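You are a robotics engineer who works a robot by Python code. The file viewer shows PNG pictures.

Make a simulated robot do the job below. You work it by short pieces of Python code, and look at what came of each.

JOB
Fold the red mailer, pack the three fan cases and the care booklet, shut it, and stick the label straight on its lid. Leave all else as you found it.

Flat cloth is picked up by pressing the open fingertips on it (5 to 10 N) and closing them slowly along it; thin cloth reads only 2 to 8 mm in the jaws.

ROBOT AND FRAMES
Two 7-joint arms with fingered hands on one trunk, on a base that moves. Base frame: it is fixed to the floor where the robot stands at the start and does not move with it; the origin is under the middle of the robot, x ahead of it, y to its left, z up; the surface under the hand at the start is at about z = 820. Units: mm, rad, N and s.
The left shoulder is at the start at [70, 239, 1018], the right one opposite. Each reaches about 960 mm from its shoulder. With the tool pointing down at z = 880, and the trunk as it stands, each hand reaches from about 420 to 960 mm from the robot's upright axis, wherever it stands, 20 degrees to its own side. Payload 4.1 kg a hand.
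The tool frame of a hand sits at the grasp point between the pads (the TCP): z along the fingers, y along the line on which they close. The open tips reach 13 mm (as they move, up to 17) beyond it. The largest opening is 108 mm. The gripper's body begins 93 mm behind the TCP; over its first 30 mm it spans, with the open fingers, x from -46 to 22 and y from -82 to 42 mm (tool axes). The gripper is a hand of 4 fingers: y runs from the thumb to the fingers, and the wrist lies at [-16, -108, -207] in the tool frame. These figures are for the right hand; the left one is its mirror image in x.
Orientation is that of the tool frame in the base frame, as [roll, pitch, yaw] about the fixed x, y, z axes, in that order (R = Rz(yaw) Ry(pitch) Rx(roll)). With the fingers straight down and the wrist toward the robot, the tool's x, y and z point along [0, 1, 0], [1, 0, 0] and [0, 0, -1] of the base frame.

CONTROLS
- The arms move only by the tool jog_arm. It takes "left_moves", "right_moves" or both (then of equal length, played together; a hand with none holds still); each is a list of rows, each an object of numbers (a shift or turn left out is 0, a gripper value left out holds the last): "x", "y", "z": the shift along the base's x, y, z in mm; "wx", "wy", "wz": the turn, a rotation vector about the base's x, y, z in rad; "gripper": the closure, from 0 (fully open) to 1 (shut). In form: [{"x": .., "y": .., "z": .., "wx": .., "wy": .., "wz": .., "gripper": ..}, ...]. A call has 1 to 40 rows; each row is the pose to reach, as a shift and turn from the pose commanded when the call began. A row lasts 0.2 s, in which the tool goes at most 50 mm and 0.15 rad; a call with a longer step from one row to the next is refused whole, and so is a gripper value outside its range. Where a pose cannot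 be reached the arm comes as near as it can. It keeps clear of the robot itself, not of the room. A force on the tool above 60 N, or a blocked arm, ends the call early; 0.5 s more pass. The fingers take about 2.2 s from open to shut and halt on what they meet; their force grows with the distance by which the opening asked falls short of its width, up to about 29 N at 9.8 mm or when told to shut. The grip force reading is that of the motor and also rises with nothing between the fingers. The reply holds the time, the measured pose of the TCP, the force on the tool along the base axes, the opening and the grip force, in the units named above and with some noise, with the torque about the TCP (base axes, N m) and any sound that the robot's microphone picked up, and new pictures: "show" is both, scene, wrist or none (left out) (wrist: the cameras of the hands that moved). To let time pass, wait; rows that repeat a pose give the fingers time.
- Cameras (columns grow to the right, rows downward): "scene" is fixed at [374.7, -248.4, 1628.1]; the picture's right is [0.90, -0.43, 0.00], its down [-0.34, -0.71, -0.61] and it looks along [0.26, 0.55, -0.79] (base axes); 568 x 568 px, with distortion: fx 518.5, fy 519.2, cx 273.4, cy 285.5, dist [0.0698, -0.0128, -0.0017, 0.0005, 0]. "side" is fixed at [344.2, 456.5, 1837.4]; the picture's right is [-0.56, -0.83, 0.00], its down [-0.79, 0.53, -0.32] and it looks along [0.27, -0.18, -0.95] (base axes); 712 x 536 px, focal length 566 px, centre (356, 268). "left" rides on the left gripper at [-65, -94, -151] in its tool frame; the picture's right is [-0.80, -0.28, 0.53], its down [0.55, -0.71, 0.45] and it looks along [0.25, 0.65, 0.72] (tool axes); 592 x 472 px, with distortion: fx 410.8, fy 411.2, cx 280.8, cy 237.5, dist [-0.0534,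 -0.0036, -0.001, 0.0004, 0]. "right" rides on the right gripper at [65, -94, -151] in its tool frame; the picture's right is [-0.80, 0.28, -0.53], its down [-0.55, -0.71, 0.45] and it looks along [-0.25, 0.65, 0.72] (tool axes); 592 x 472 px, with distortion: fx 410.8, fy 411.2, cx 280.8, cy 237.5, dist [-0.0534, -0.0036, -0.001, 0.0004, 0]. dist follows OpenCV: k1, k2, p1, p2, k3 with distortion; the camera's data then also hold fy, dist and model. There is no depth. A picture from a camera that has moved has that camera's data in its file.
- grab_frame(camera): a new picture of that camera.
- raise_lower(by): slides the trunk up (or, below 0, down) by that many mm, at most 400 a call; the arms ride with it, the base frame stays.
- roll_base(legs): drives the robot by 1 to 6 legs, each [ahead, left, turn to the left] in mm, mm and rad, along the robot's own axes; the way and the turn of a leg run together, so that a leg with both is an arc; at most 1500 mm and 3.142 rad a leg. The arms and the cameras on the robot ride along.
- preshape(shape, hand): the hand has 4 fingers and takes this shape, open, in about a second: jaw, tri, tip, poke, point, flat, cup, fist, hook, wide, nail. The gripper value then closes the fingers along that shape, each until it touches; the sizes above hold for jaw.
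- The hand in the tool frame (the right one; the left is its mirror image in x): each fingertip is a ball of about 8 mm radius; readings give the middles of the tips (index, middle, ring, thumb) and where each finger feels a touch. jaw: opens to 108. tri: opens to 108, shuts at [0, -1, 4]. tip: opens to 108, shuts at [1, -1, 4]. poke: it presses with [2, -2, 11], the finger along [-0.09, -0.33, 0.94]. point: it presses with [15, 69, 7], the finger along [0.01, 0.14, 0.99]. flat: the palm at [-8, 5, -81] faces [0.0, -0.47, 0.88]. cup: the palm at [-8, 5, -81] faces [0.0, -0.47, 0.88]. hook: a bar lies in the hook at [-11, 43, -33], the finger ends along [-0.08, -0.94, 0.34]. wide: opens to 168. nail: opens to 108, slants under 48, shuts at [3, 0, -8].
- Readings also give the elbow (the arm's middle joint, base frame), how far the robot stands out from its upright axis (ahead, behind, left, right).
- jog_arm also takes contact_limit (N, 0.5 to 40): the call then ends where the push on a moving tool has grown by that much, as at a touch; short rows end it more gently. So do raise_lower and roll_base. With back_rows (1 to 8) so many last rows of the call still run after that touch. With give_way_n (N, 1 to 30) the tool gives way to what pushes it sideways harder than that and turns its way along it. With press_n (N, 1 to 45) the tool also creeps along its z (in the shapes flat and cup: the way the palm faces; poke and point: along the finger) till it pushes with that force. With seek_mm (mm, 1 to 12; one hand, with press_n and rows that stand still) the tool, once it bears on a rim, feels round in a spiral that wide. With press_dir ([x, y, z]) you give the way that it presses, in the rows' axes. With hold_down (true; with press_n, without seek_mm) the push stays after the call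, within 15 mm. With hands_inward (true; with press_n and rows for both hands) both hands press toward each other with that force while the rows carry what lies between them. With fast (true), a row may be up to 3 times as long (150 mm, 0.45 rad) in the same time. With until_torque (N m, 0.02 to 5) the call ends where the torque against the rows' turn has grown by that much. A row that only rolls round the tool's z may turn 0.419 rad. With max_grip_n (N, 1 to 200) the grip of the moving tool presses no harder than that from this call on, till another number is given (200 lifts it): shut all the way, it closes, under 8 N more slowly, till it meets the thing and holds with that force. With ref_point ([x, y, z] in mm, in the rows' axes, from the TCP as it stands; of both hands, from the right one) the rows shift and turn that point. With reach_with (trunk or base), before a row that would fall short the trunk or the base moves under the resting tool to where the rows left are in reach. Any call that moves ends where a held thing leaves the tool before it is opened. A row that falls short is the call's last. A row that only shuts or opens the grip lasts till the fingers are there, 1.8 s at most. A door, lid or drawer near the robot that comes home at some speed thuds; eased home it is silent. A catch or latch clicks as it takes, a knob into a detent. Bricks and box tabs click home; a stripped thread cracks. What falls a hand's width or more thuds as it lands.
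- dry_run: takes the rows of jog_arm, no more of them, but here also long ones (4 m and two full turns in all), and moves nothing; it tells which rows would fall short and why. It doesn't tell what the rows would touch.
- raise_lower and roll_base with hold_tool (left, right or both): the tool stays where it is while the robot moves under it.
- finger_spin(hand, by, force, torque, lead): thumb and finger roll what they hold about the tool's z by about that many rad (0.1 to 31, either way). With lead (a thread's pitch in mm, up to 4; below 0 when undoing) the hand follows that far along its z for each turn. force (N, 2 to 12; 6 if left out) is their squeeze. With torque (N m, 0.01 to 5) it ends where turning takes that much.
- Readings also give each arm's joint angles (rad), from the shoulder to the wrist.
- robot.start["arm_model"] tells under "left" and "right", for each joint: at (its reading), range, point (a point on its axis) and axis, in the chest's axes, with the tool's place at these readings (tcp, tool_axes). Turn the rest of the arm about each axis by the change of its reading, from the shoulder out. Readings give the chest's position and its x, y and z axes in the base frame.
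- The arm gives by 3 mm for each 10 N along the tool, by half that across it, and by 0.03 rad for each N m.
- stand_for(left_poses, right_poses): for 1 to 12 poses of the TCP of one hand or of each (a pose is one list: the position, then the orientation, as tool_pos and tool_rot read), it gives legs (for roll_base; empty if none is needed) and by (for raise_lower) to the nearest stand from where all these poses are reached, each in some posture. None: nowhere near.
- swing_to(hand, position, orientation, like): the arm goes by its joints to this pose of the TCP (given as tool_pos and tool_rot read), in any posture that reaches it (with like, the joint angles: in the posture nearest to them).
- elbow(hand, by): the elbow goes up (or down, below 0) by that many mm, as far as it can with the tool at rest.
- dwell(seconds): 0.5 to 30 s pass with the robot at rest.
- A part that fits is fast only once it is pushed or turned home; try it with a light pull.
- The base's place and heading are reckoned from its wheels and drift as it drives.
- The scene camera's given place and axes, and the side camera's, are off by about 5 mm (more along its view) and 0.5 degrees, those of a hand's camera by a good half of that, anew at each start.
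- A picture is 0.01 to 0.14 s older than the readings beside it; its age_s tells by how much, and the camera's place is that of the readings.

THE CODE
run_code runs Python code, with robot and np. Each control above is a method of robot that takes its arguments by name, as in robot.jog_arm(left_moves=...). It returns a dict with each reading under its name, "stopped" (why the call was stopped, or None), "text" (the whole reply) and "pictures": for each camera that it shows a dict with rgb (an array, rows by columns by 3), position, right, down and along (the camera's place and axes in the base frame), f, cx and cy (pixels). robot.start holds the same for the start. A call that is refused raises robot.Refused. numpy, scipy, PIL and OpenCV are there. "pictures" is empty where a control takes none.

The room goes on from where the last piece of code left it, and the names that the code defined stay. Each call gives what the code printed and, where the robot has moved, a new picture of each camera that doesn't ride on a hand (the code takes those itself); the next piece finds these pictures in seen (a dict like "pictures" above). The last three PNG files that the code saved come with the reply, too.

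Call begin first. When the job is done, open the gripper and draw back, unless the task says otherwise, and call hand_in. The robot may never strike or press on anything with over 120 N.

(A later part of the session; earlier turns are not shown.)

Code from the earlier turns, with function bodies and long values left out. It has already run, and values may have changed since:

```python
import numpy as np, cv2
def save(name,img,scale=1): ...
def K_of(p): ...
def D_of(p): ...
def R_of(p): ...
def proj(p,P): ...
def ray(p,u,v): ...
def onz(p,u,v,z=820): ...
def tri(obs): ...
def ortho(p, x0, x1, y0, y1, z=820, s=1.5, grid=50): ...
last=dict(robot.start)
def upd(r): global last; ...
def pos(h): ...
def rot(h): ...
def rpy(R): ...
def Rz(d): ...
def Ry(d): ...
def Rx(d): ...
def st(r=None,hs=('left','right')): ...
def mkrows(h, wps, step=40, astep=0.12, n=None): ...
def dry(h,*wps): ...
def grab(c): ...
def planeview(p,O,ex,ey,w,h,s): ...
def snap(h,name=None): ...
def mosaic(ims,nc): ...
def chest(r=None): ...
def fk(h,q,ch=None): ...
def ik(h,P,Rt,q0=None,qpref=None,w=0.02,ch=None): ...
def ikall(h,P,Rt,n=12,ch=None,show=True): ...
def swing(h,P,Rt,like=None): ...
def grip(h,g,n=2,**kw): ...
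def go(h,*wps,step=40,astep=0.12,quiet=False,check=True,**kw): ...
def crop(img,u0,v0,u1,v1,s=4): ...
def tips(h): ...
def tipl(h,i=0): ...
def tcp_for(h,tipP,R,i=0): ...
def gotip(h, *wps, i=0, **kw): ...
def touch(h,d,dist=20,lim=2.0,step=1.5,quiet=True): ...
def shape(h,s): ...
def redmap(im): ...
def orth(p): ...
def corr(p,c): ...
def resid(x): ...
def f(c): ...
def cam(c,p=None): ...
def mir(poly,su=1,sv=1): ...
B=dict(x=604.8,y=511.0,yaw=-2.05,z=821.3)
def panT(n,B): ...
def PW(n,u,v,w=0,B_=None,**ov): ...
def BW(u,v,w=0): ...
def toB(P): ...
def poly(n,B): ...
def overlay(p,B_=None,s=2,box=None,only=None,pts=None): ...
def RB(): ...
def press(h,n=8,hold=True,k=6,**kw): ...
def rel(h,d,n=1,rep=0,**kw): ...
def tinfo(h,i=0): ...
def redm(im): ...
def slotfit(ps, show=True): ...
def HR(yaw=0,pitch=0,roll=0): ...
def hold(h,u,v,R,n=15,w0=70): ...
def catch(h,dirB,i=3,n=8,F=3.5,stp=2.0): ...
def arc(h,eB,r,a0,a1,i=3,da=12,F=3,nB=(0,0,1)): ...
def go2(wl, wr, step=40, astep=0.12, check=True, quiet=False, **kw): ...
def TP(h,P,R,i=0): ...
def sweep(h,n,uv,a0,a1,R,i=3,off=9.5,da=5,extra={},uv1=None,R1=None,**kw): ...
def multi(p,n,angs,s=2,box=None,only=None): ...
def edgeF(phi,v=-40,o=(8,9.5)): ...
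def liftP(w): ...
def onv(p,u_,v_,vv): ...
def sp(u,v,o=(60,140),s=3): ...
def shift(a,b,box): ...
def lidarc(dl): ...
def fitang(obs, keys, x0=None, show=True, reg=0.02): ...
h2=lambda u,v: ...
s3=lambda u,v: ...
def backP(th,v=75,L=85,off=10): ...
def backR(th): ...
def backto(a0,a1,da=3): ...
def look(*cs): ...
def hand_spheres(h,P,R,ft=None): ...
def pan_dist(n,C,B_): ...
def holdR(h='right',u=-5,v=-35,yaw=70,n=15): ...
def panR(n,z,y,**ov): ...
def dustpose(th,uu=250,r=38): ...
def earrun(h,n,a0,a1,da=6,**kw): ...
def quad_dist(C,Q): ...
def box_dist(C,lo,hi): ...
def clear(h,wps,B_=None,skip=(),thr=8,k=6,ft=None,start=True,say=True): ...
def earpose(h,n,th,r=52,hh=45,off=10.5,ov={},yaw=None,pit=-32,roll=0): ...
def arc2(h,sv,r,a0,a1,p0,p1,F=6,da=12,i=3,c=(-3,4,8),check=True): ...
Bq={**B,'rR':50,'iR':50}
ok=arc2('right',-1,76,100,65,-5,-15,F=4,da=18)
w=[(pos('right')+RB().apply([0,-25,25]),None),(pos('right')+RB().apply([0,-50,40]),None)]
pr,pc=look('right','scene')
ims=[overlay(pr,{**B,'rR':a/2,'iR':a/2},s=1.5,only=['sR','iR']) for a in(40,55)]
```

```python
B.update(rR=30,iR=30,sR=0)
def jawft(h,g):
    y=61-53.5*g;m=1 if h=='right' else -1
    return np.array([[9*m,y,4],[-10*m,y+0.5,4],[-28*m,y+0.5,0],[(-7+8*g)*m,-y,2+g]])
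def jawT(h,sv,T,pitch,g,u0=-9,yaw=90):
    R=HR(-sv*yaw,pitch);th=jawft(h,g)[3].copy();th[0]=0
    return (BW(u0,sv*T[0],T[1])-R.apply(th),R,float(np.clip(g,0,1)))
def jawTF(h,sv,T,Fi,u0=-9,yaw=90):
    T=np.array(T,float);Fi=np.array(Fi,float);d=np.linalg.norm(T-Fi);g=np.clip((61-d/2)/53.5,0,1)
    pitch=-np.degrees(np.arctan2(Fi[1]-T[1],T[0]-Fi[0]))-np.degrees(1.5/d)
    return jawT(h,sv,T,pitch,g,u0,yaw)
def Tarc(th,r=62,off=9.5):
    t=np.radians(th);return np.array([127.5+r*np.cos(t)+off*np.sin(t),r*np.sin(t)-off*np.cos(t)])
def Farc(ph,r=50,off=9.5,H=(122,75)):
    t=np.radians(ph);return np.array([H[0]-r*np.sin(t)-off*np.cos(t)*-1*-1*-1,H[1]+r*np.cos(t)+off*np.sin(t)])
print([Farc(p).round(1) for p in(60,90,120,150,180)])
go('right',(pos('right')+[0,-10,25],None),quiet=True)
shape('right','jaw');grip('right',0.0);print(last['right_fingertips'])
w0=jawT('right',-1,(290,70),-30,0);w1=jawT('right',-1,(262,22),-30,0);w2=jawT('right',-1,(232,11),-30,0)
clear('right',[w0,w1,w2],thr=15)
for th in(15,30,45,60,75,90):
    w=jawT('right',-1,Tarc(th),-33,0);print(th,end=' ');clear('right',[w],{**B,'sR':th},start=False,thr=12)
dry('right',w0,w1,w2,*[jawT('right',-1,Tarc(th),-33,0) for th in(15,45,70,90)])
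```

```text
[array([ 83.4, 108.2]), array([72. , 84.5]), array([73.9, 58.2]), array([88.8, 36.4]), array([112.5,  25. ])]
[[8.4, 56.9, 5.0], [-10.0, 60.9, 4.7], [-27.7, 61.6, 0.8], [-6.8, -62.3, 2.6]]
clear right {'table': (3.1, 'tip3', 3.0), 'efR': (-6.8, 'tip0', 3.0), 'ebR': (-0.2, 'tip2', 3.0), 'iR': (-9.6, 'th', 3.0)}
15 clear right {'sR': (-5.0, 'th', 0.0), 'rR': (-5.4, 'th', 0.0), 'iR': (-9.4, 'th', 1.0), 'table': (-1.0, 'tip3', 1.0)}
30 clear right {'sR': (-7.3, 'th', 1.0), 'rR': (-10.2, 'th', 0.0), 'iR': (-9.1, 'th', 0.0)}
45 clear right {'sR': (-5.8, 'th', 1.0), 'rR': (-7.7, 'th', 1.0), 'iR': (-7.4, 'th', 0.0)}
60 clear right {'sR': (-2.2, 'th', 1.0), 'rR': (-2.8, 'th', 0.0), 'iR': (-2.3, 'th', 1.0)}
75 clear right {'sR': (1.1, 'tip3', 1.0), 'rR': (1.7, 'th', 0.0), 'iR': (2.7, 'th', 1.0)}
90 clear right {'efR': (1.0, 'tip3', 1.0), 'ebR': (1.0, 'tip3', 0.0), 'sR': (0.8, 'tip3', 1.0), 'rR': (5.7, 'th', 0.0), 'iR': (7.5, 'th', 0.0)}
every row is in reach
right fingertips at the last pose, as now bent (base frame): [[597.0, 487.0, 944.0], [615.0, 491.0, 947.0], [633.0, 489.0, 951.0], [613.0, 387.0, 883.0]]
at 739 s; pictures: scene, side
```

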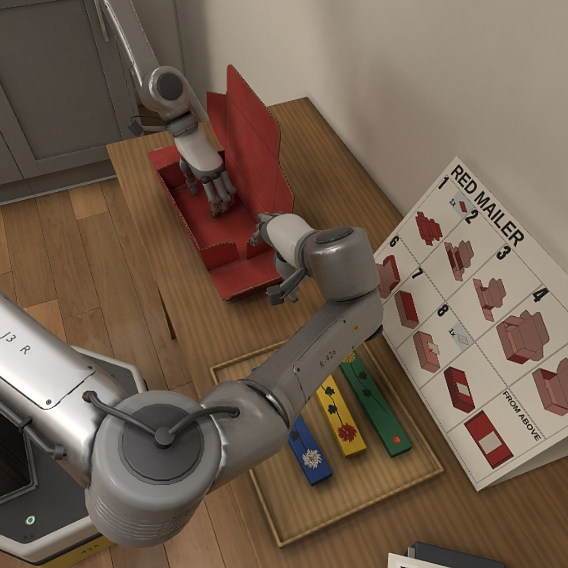

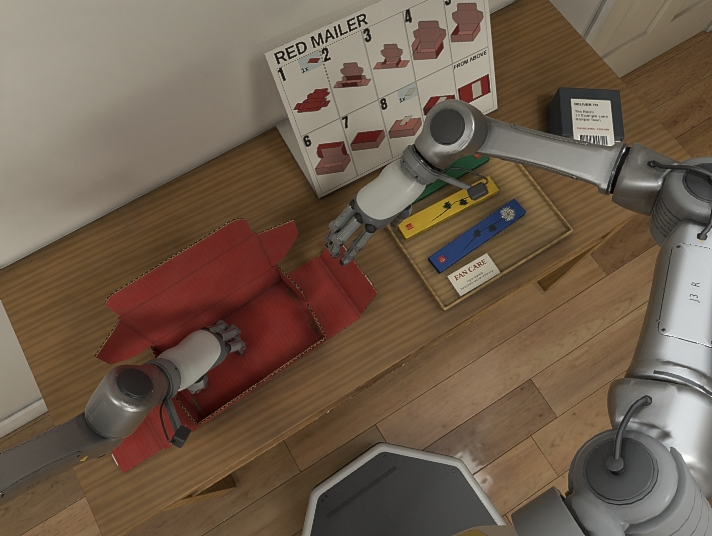

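```python
P_=-43
w0=jawT('right',-1,(295,65),-35,0);w1=jawT('right',-1,(265,22),P_,0);w2=jawT('right',-1,(228,11),P_,0);w3=jawT('right',-1,(196,11),P_,0)
clear('right',[w0,w1,w2],thr=15)
for th in(20,30,45,60,75,90):
    w=jawT('right',-1,Tarc(th),P_,0);print(th,end=' ');clear('right',[w],{**B,'sR':th},start=False,thr=12)
go('right',w0,w1,step=25,quiet=True);tinfo('right',3)
go('right',w2,step=8,quiet=True);tinfo('right',3);print(last['right_touch'])
pr,pc=look('right','scene')
save('a.png',overlay(pr,s=2));save('b.png',overlay(pc,s=4,box=(150,180,380,380)))
```

```text
clear right {'table': (3.0, 'tip3', 3.0), 'efR': (13.8, 'tip0', 3.0), 'rR': (13.3, 'tip3', 3.0), 'iR': (-1.2, 'th', 3.0)}
20 clear right {'sR': (-7.3, 'th', 1.0), 'rR': (-10.2, 'th', 0.0), 'iR': (-9.1, 'th', 0.0), 'table': (4.3, 'tip3', 1.0)}
30 clear right {'sR': (-6.7, 'th', 1.0), 'rR': (-9.4, 'th', 1.0), 'iR': (-8.8, 'th', 1.0)}
45 clear right {'sR': (-3.5, 'th', 0.0), 'rR': (-4.4, 'th', 1.0), 'iR': (-4.0, 'th', 1.0)}
60 clear right {'sR': (0.4, 'th', 0.0), 'rR': (0.3, 'th', 0.0), 'iR': (1.0, 'th', 0.0)}
75 clear right {'sR': (0.9, 'tip3', 1.0), 'rR': (4.4, 'th', 0.0), 'iR': (5.9, 'th', 0.0)}
90 clear right {'efR': (0.9, 'tip3', 1.0), 'ebR': (0.9, 'tip3', 0.0), 'sR': (0.5, 'tip3', 0.0), 'rR': (7.2, 'tip3', 1.0), 'iR': (10.6, 'th', 1.0)}
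right tip [  -4.2 -266.9   20.1] F [-0.  -0.4  0.9] touch None  []
right tip [  -1.1 -226.8    9.1] F [-0.4 -0.7  0.6] touch None  []
[None, None, None, [3.3, -27.1, 0.7]]
at 742 s; pictures: scene, side, a.png, b.png
```

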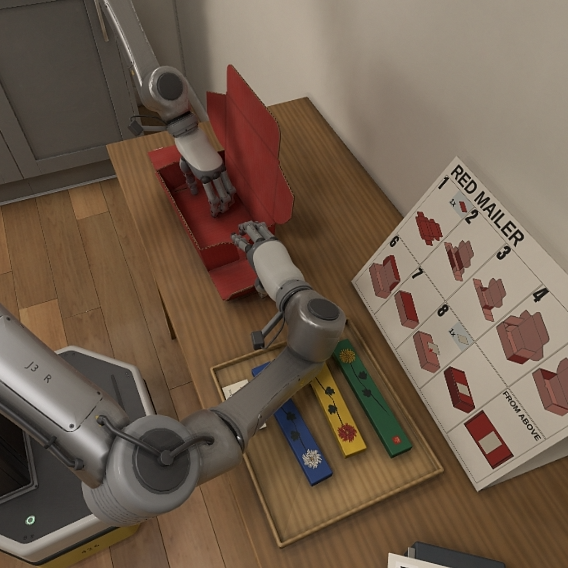

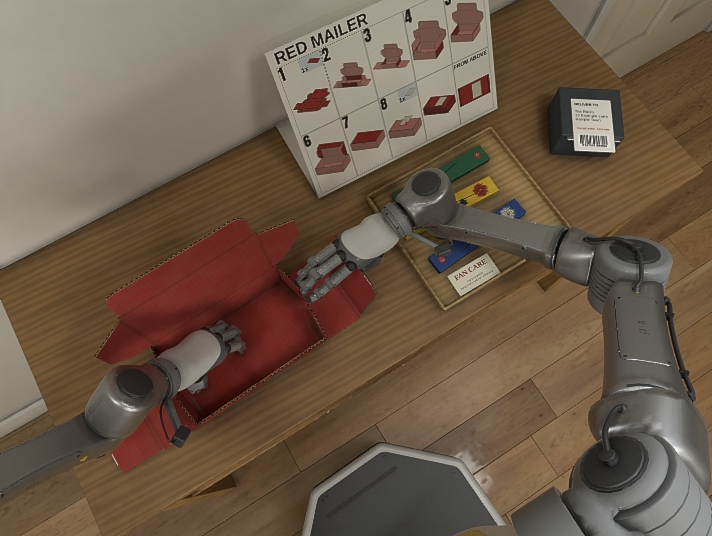

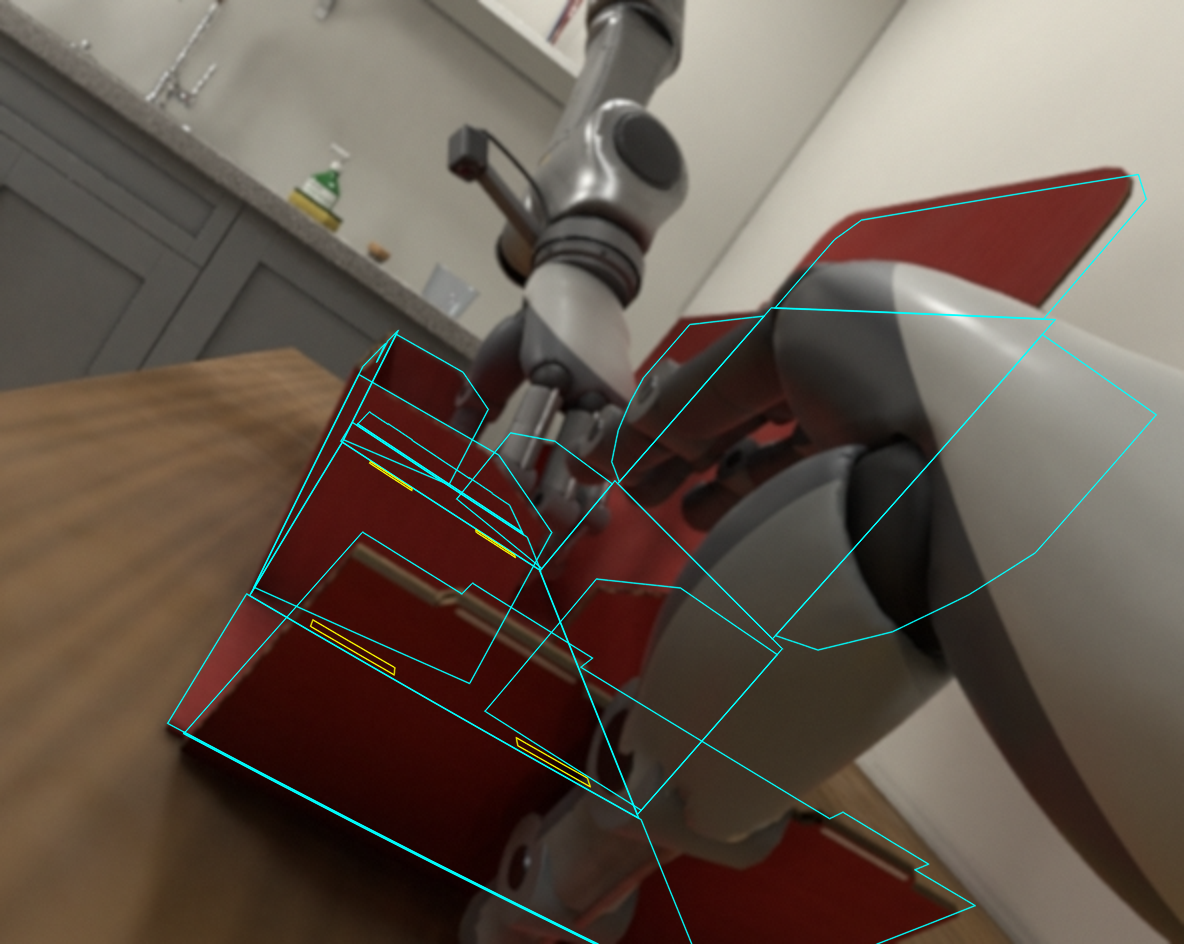

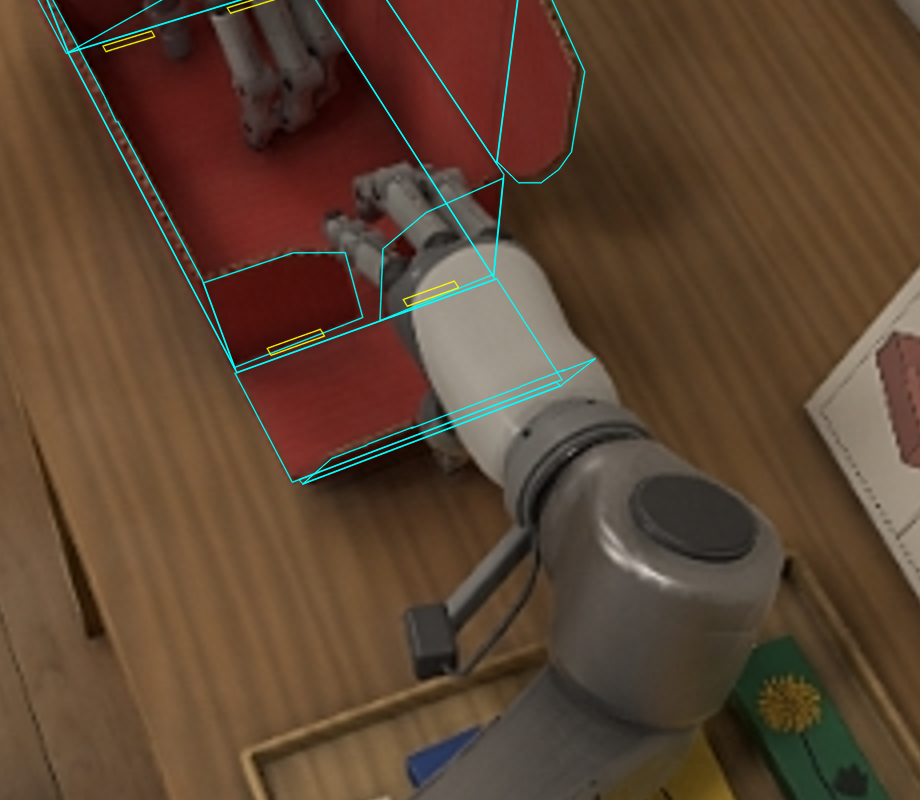

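```python
go('right',jawT('right',-1,(212,11.5),P_,0),step=4,quiet=True);tinfo('right',3)
go('right',jawT('right',-1,(196,12),P_,0),step=4,quiet=True);tinfo('right',3)
pr1,pc1=look('right','scene')
go('right',*[jawT('right',-1,Tarc(th),P_,0) for th in(22,30,38,45)],step=5,quiet=True);tinfo('right',3)
pr,pc=look('right','scene')
B1={**B,'sR':20,'rR':35,'iR':35};B2={**B,'sR':50,'rR':30,'iR':30}
o=['sR','iR','rR','floor']
save('a.png',np.hstack([overlay(pr1,B1,s=1.5,only=o),overlay(pr,B2,s=1.5,only=o)]));save('b.png',np.hstack([overlay(pc1,B1,s=4,box=(150,180,380,380),only=o),overlay(pc,B2,s=4,box=(150,180,380,380),only=o)]))
```

```text
right tip [  -1.9 -219.1   10.7] F [-0.9 -4.1  0.2] touch [None, None, None, [-8.4, -58.3, 3.9]]  []
right tip [   0.2 -205.4   12.1] F [ -1.  -13.1   4.5] touch [None, None, None, [-7.3, -65.2, 6.4]]  []
right tip [  -1.5 -173.6   34.4] F [0.1 0.2 1.5] touch [None, None, None, [-7.9, -63.7, 9.6]]  []
at 749 s; pictures: scene, side, a.png, b.png
```

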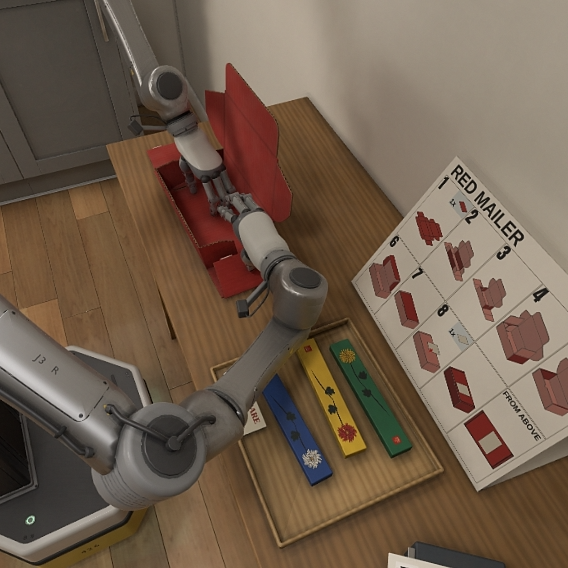

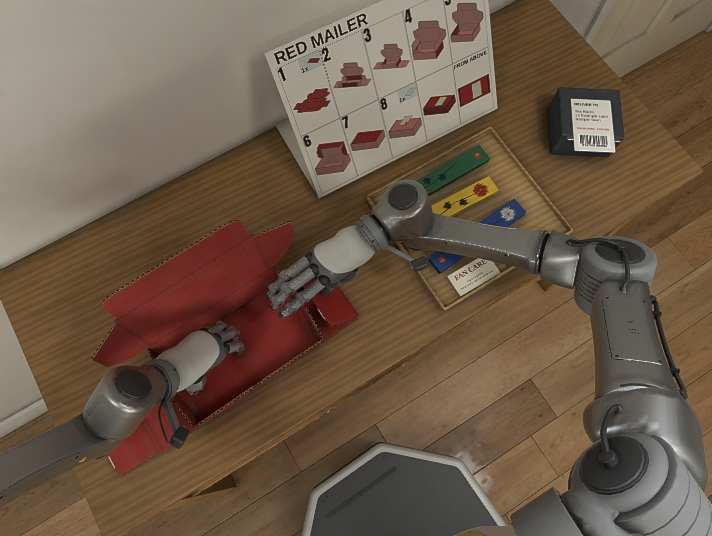

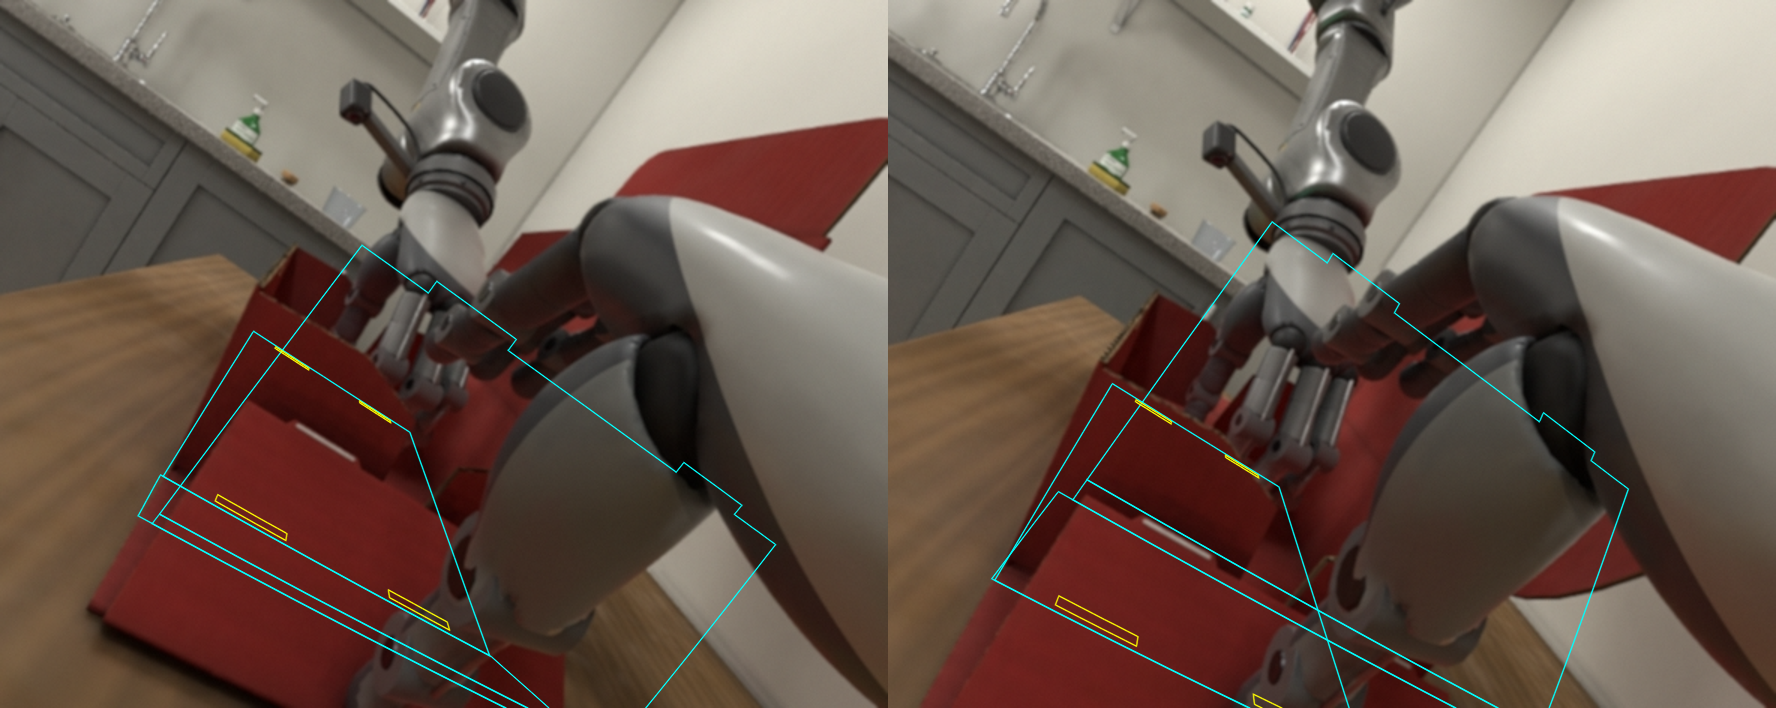

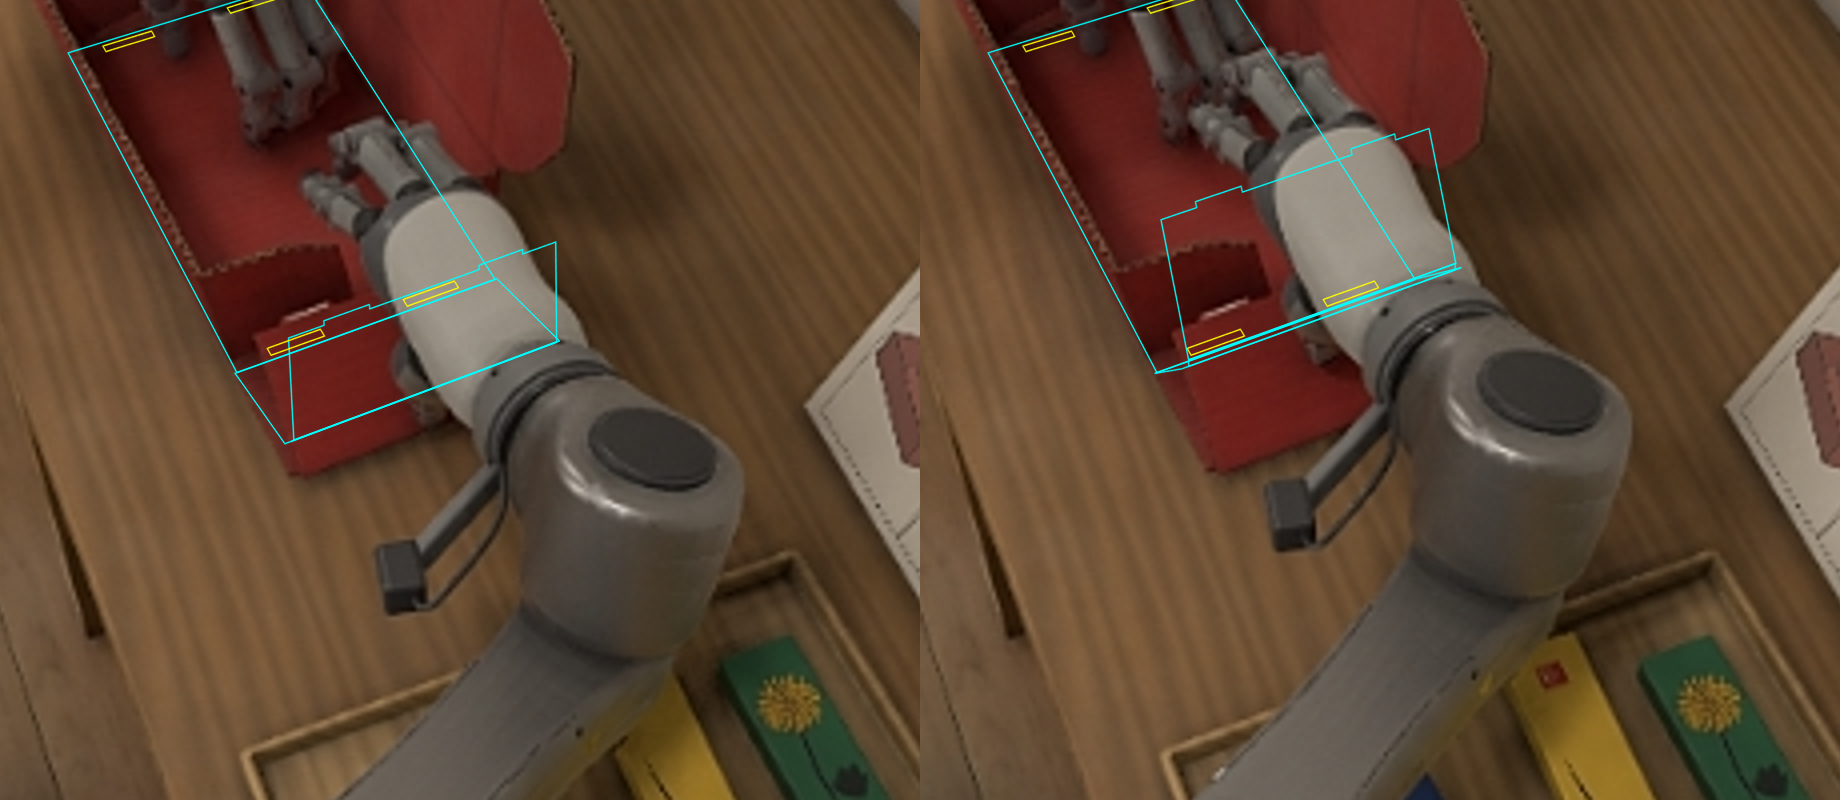

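```python
w=[jawT('right',-1,(200,50),-40,0),jawT('right',-1,(245,75),-35,0),jawT('right',-1,(285,110),-20,0)]
go('right',*w,step=10,quiet=True);tinfo('right',3)
pr,pc,pl,ps_=look('right','scene','left','side')
B['y']+=7
o=['sR','iR','rR','floor','efR','ebR','front']
B1={**B,'sR':0,'rR':55,'iR':55}
save('a.png',np.hstack([overlay(pl,B1,s=1.5,only=o),overlay(pr,B1,s=1.5,only=o)]));save('b.png',np.hstack([overlay(pc,B1,s=4,box=(130,130,380,370)),overlay(ps_,B1,s=3,box=(50,180,420,500))]))
print(toB(tips('left')).round(),last['left_wrist_force'])
```

```text
right tip [  -2.  -284.   110.2] F [-0.7  0.4  0.3] touch None  []
[[ -2.  10.   9.]
 [ 15.  15.   9.]
 [ 32.  17.  13.]
 [-15.  92.  10.]] [-0.1, 2.9, 23.7]
at 752 s; pictures: scene, side, a.png
```

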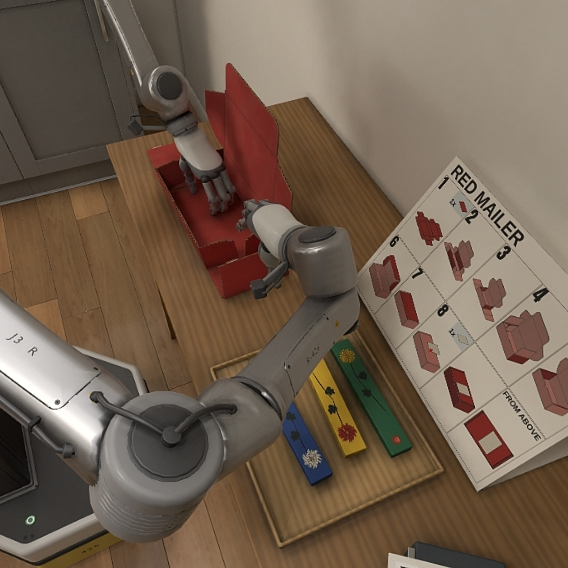

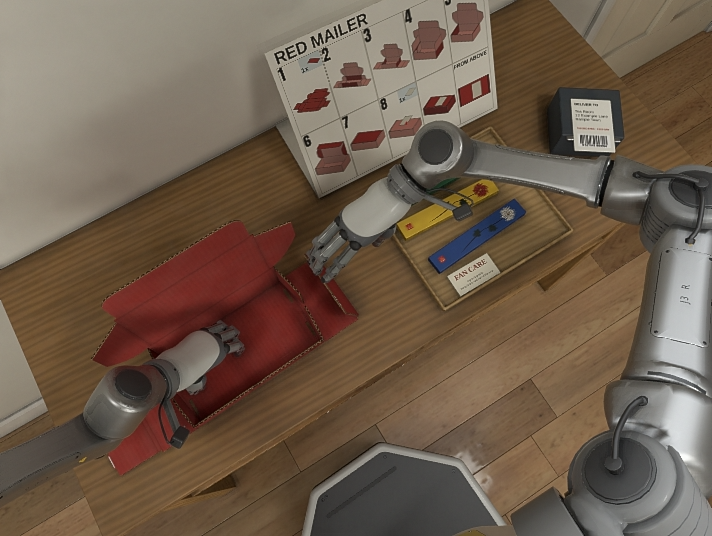

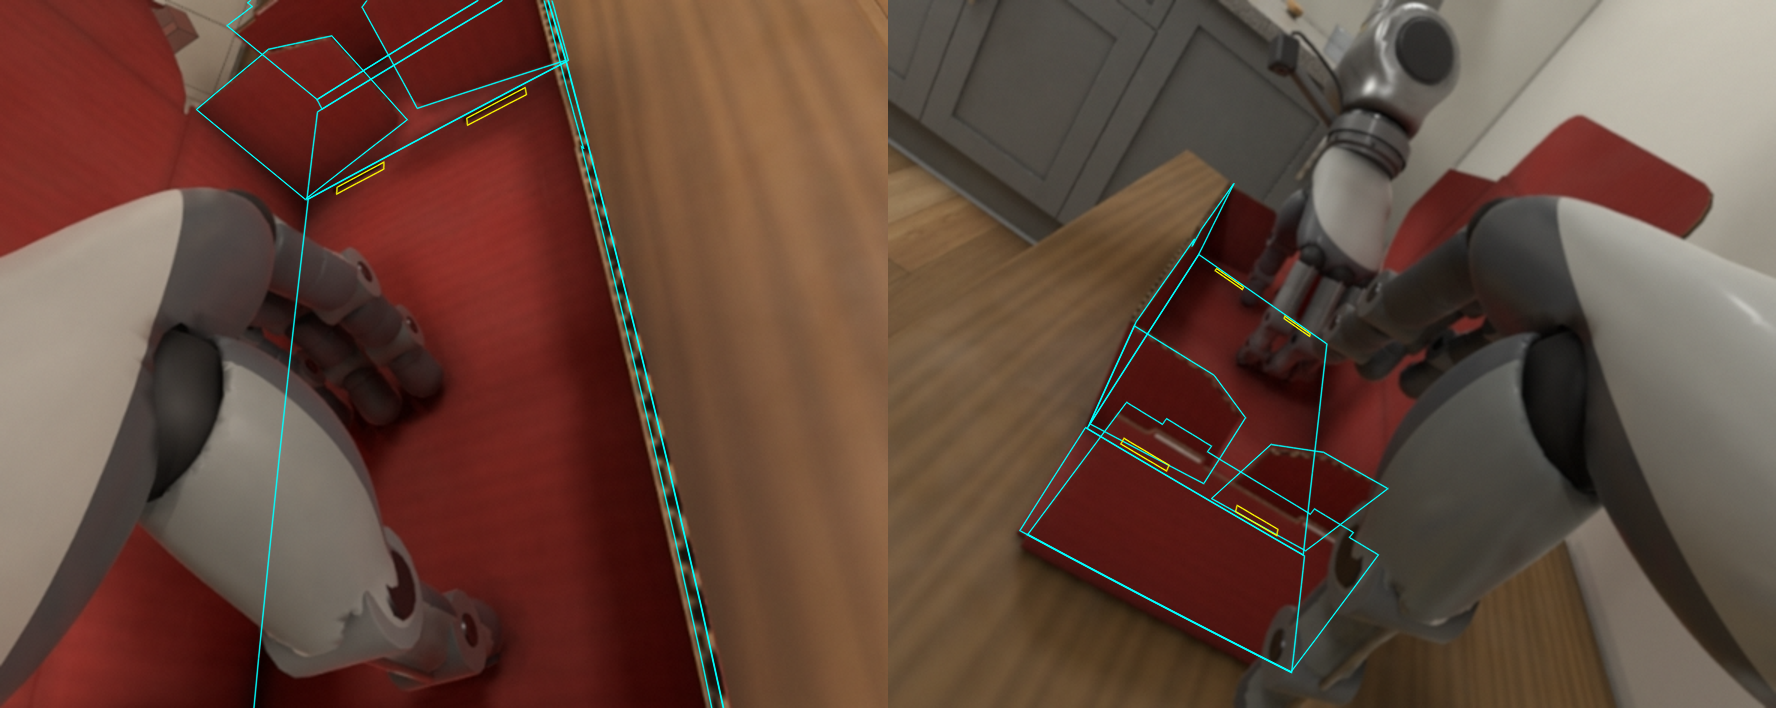

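```python
B.update(sR=0,rR=51,iR=51)
def pinchpose(sv,th,be,r=50,pitch=None,u0=-9,g=None):
    n={1:'L',-1:'R'}[sv];ov={'s'+n:th,'r'+n:(be-th)/2,'i'+n:(be-th)/2}
    P=PW('i'+n,u0,sv*(207.5+r),0,**ov);R=HR(-sv*90,(be-90)*0.5 if pitch is None else pitch)
    P=P-R.apply([0,0,3])
    return (P,R) if g is None else (P,R,g)
w1=pinchpose(-1,0,102,r=95,g=0.55);w2=pinchpose(-1,0,102,g=0.55)
ft=jawft('right',0.55)
clear('right',[w1,w2],ft=ft,thr=15,start=False)
for th in(30,60,88):
    print(th,end=' ');clear('right',[pinchpose(-1,th,100)],{**B,'sR':th,'rR':(100-th)/2,'iR':(100-th)/2},ft=jawft('right',0.95),start=False,thr=25)
go('right',w1,step=15,quiet=True);grip('right',0.55)
go('right',w2,step=10,quiet=True);tinfo('right',3)
pr,pc=look('right','scene')
save('a.png',overlay(pr,s=2,only=o));save('b.png',overlay(pc,s=4,box=(130,130,380,370)))
```

```text
clear right {'efR': (3.4, 'f0', 1.0), 'ebR': (2.7, 'f2', 1.0)}
30 clear right {'iR': (0.6, 'tip3', 0.0)}
60 clear right {'iR': (0.6, 'tip3', 0.0)}
88 clear right {'iR': (0.6, 'tip3', 0.0)}
right tip [  -7.  -227.7   56. ] F [-1.  -0.3 -1. ] touch None  []
at 756 s; pictures: scene, side, a.png, b.png
```

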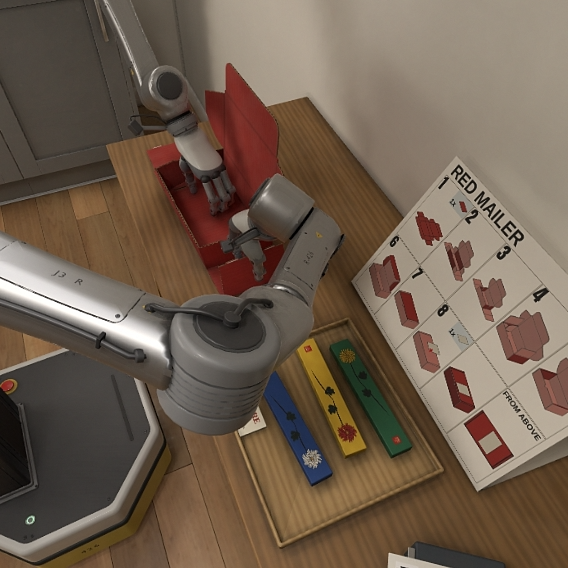

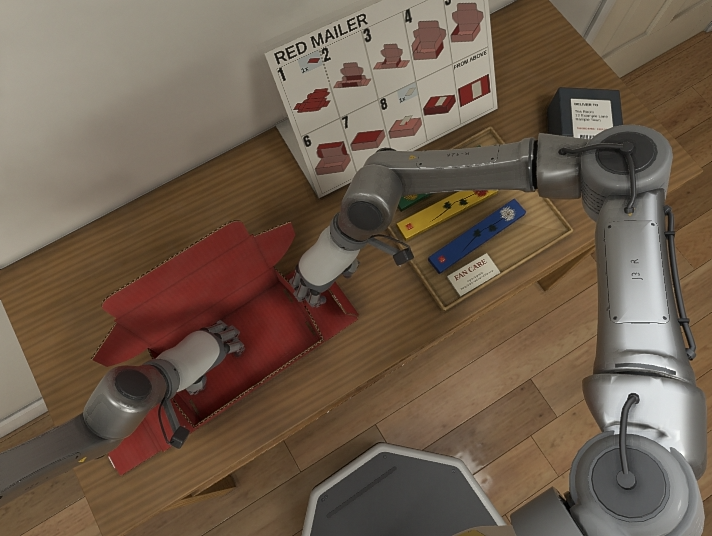

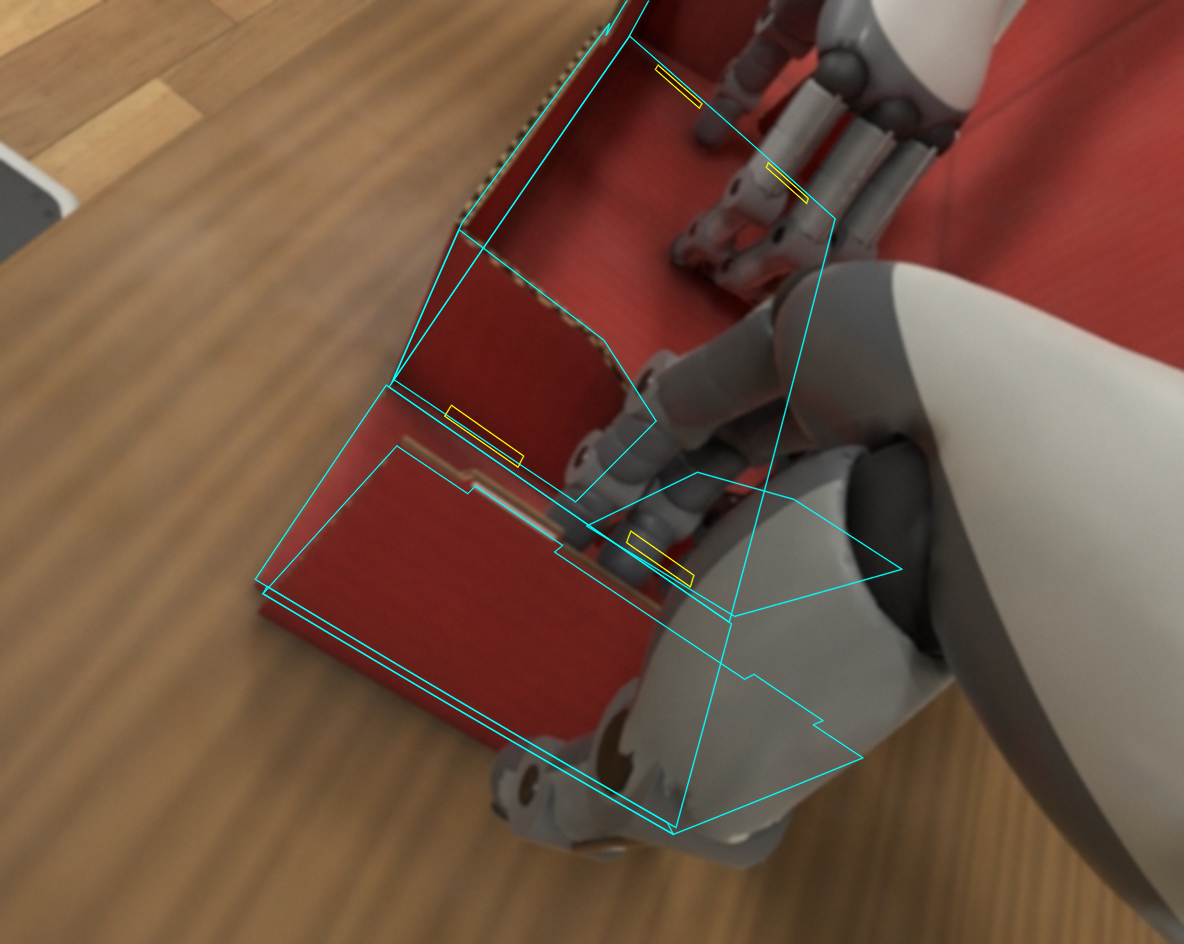

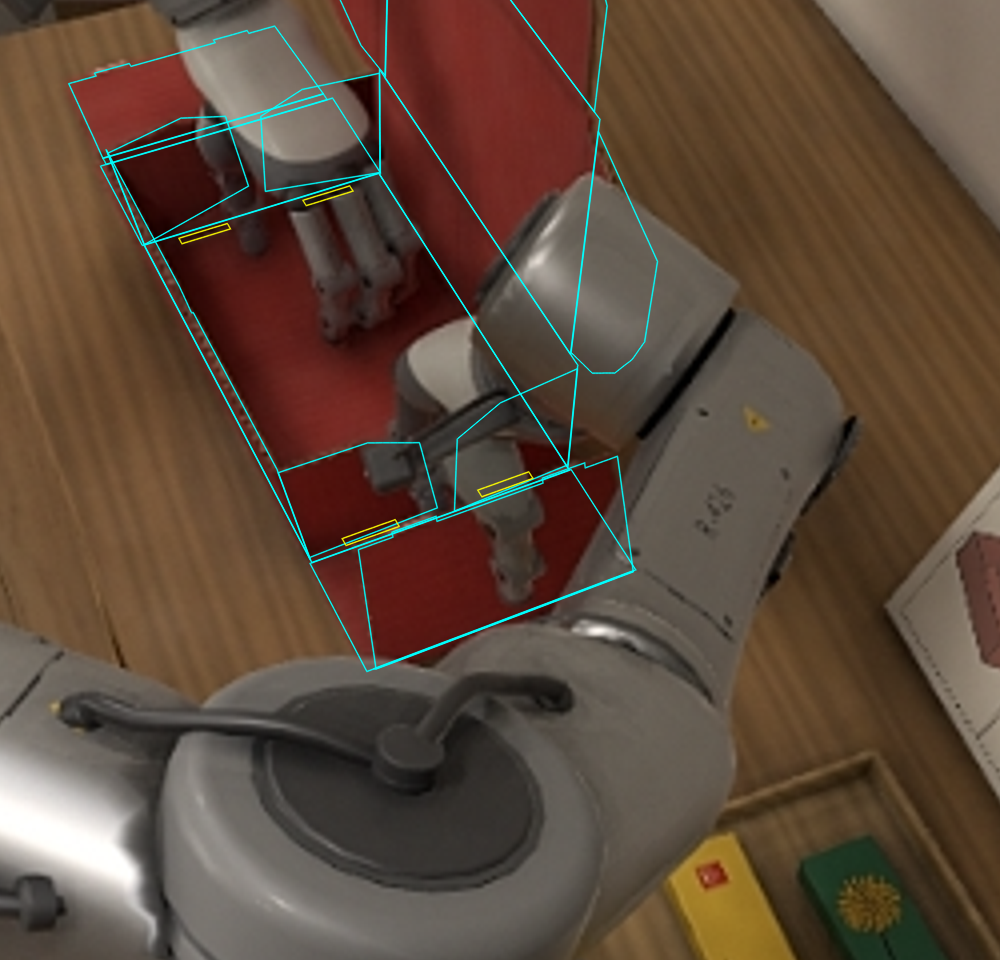

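```python
grip('right',1.0,n=3,max_grip_n=12);print(last['right_finger_gap'],last['right_finger_force']);tinfo('right',3)
for A in([6,12,18,24,30],[36,42,48,54,60]):
    go('right',*[pinchpose(-1,a,101) for a in A+A[-1:]],step=5,quiet=True);tinfo('right',3);print(last['right_finger_gap'],last['right_finger_force'])
pr,pc=look('right','scene')
B1={**B,'sR':60,'rR':20.5,'iR':20.5}
save('a.png',overlay(pr,B1,s=2,only=o));save('b.png',overlay(pc,B1,s=4,box=(130,130,380,370)))
```

```text
0.1 12.0
right tip [ -10.8 -204.9   54.6] F [ 0.6 -0.6  0.1] touch [[9.4, -1.1, 2.7], [-9.5, -1.4, 3.7], [-27.1, -1.3, 0.0], [1.5, -4.2, 3.1]]  []
right tip [  -9.1 -193.6   92.3] F [-1.4  0.  -2. ] touch [[8.5, -0.9, 2.9], [-10.3, -0.6, 4.4], [-27.9, 0.2, 0.8], [0.4, -4.4, 3.8]]  []
0.1 12.3
right tip [  -9.9 -164.7  120.2] F [ 0.4 -0.3 -2.3] touch [[8.2, -0.7, 2.3], [-11.1, -0.5, 3.2], [-27.7, -0.2, -1.7], [1.2, -3.9, 4.3]]  []
0.1 12.2
at 765 s; pictures: scene, side, a.png, b.png
```

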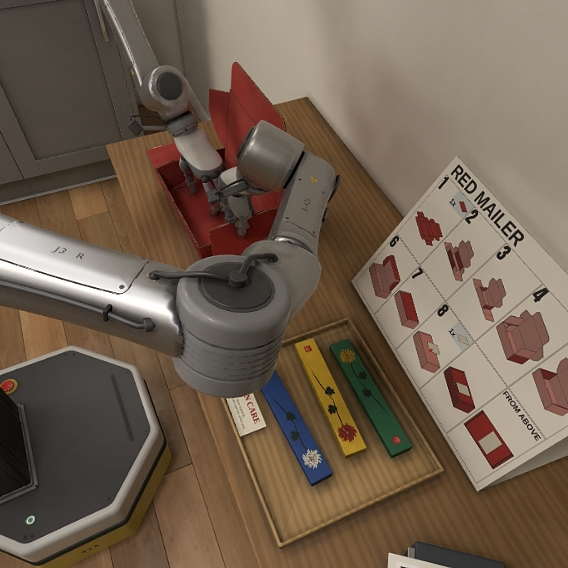

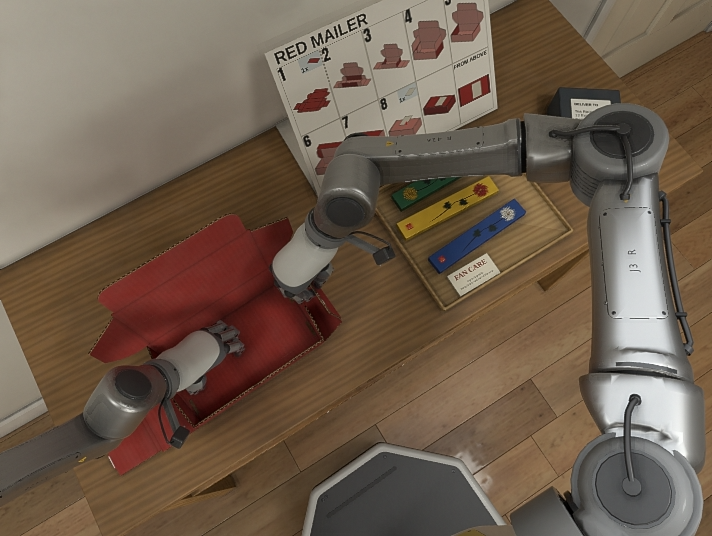

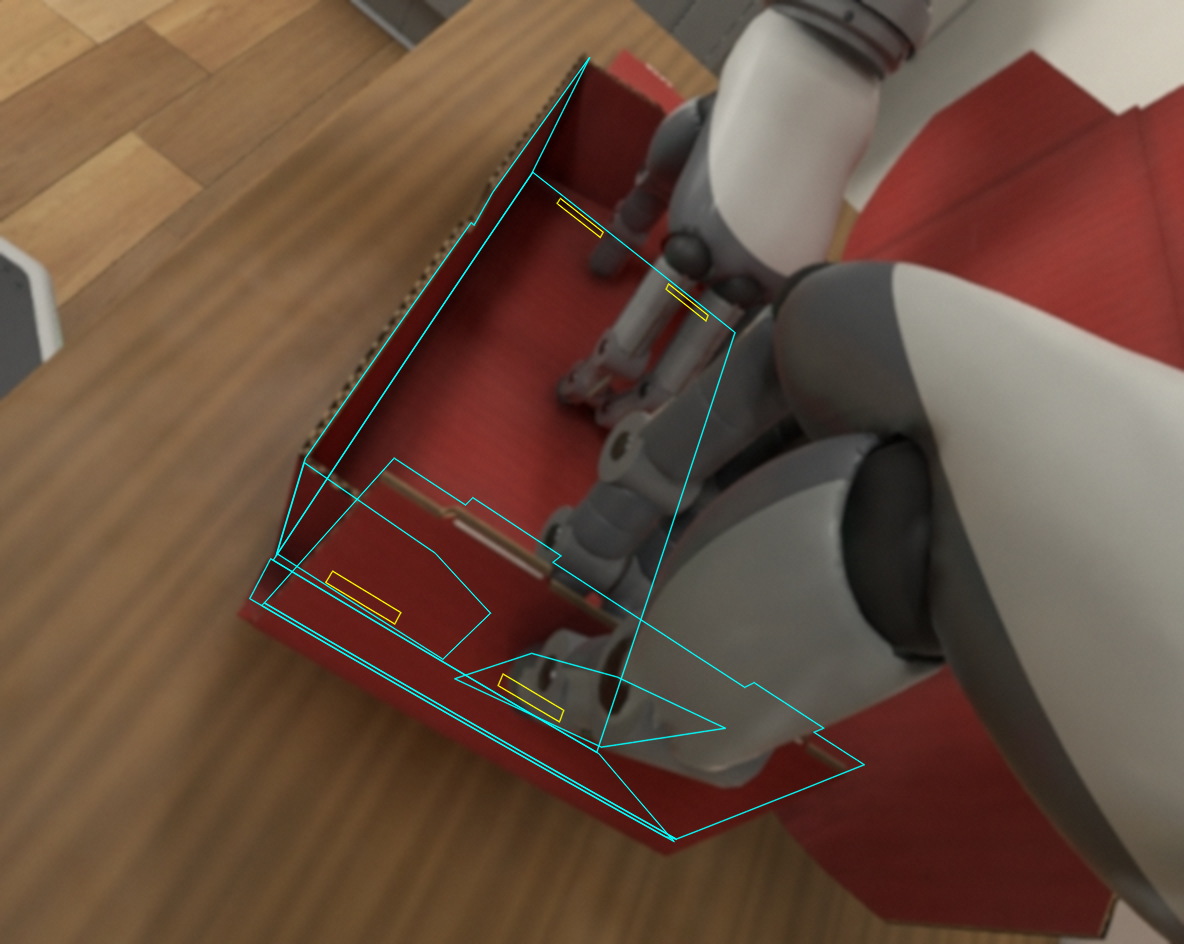

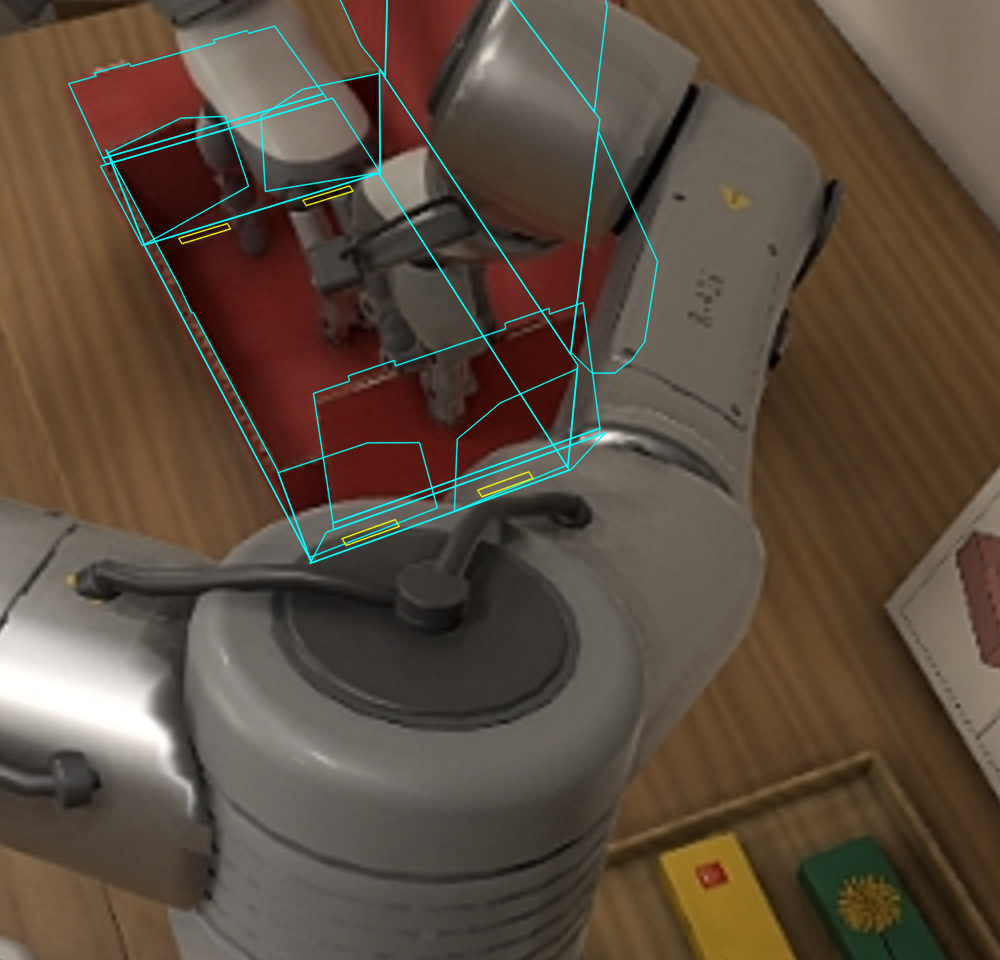

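```python
A=[(66,105),(72,109),(78,113),(83,117),(88,121),(88,121)]
clear('right',[pinchpose(-1,88,121,pitch=12)],{**B,'sR':88,'rR':16,'iR':16},ft=jawft('right',0.95),start=False,thr=25)
go('right',*[pinchpose(-1,a,b,r=51,pitch=5+(b-101)*0.35) for a,b in A],step=5,quiet=True);tinfo('right',3);print(last['right_finger_gap'],last['right_finger_force'])
pr,pl,ps_=look('right','left','side')
B1={**B,'sR':88,'rR':16.5,'iR':16.5}
save('a.png',np.hstack([overlay(pl,B1,s=1.5,only=o),overlay(pr,B1,s=1.5,only=o)]));save('b.png',overlay(ps_,B1,s=3,box=(50,180,420,500)))
```

```text
clear right {'iR': (-0.7, 'tip3', 1.0)}
right tip [ -10.7 -112.5  127.2] F [ 0.8 -1.6 -1.2] touch [[7.7, -1.3, 0.7], [-11.2, -0.3, 2.3], [-26.5, 0.2, -1.2], [0.6, -4.9, 5.4]]  []
1.3 11.5
at 770 s; pictures: scene, side, a.png, b.png
```

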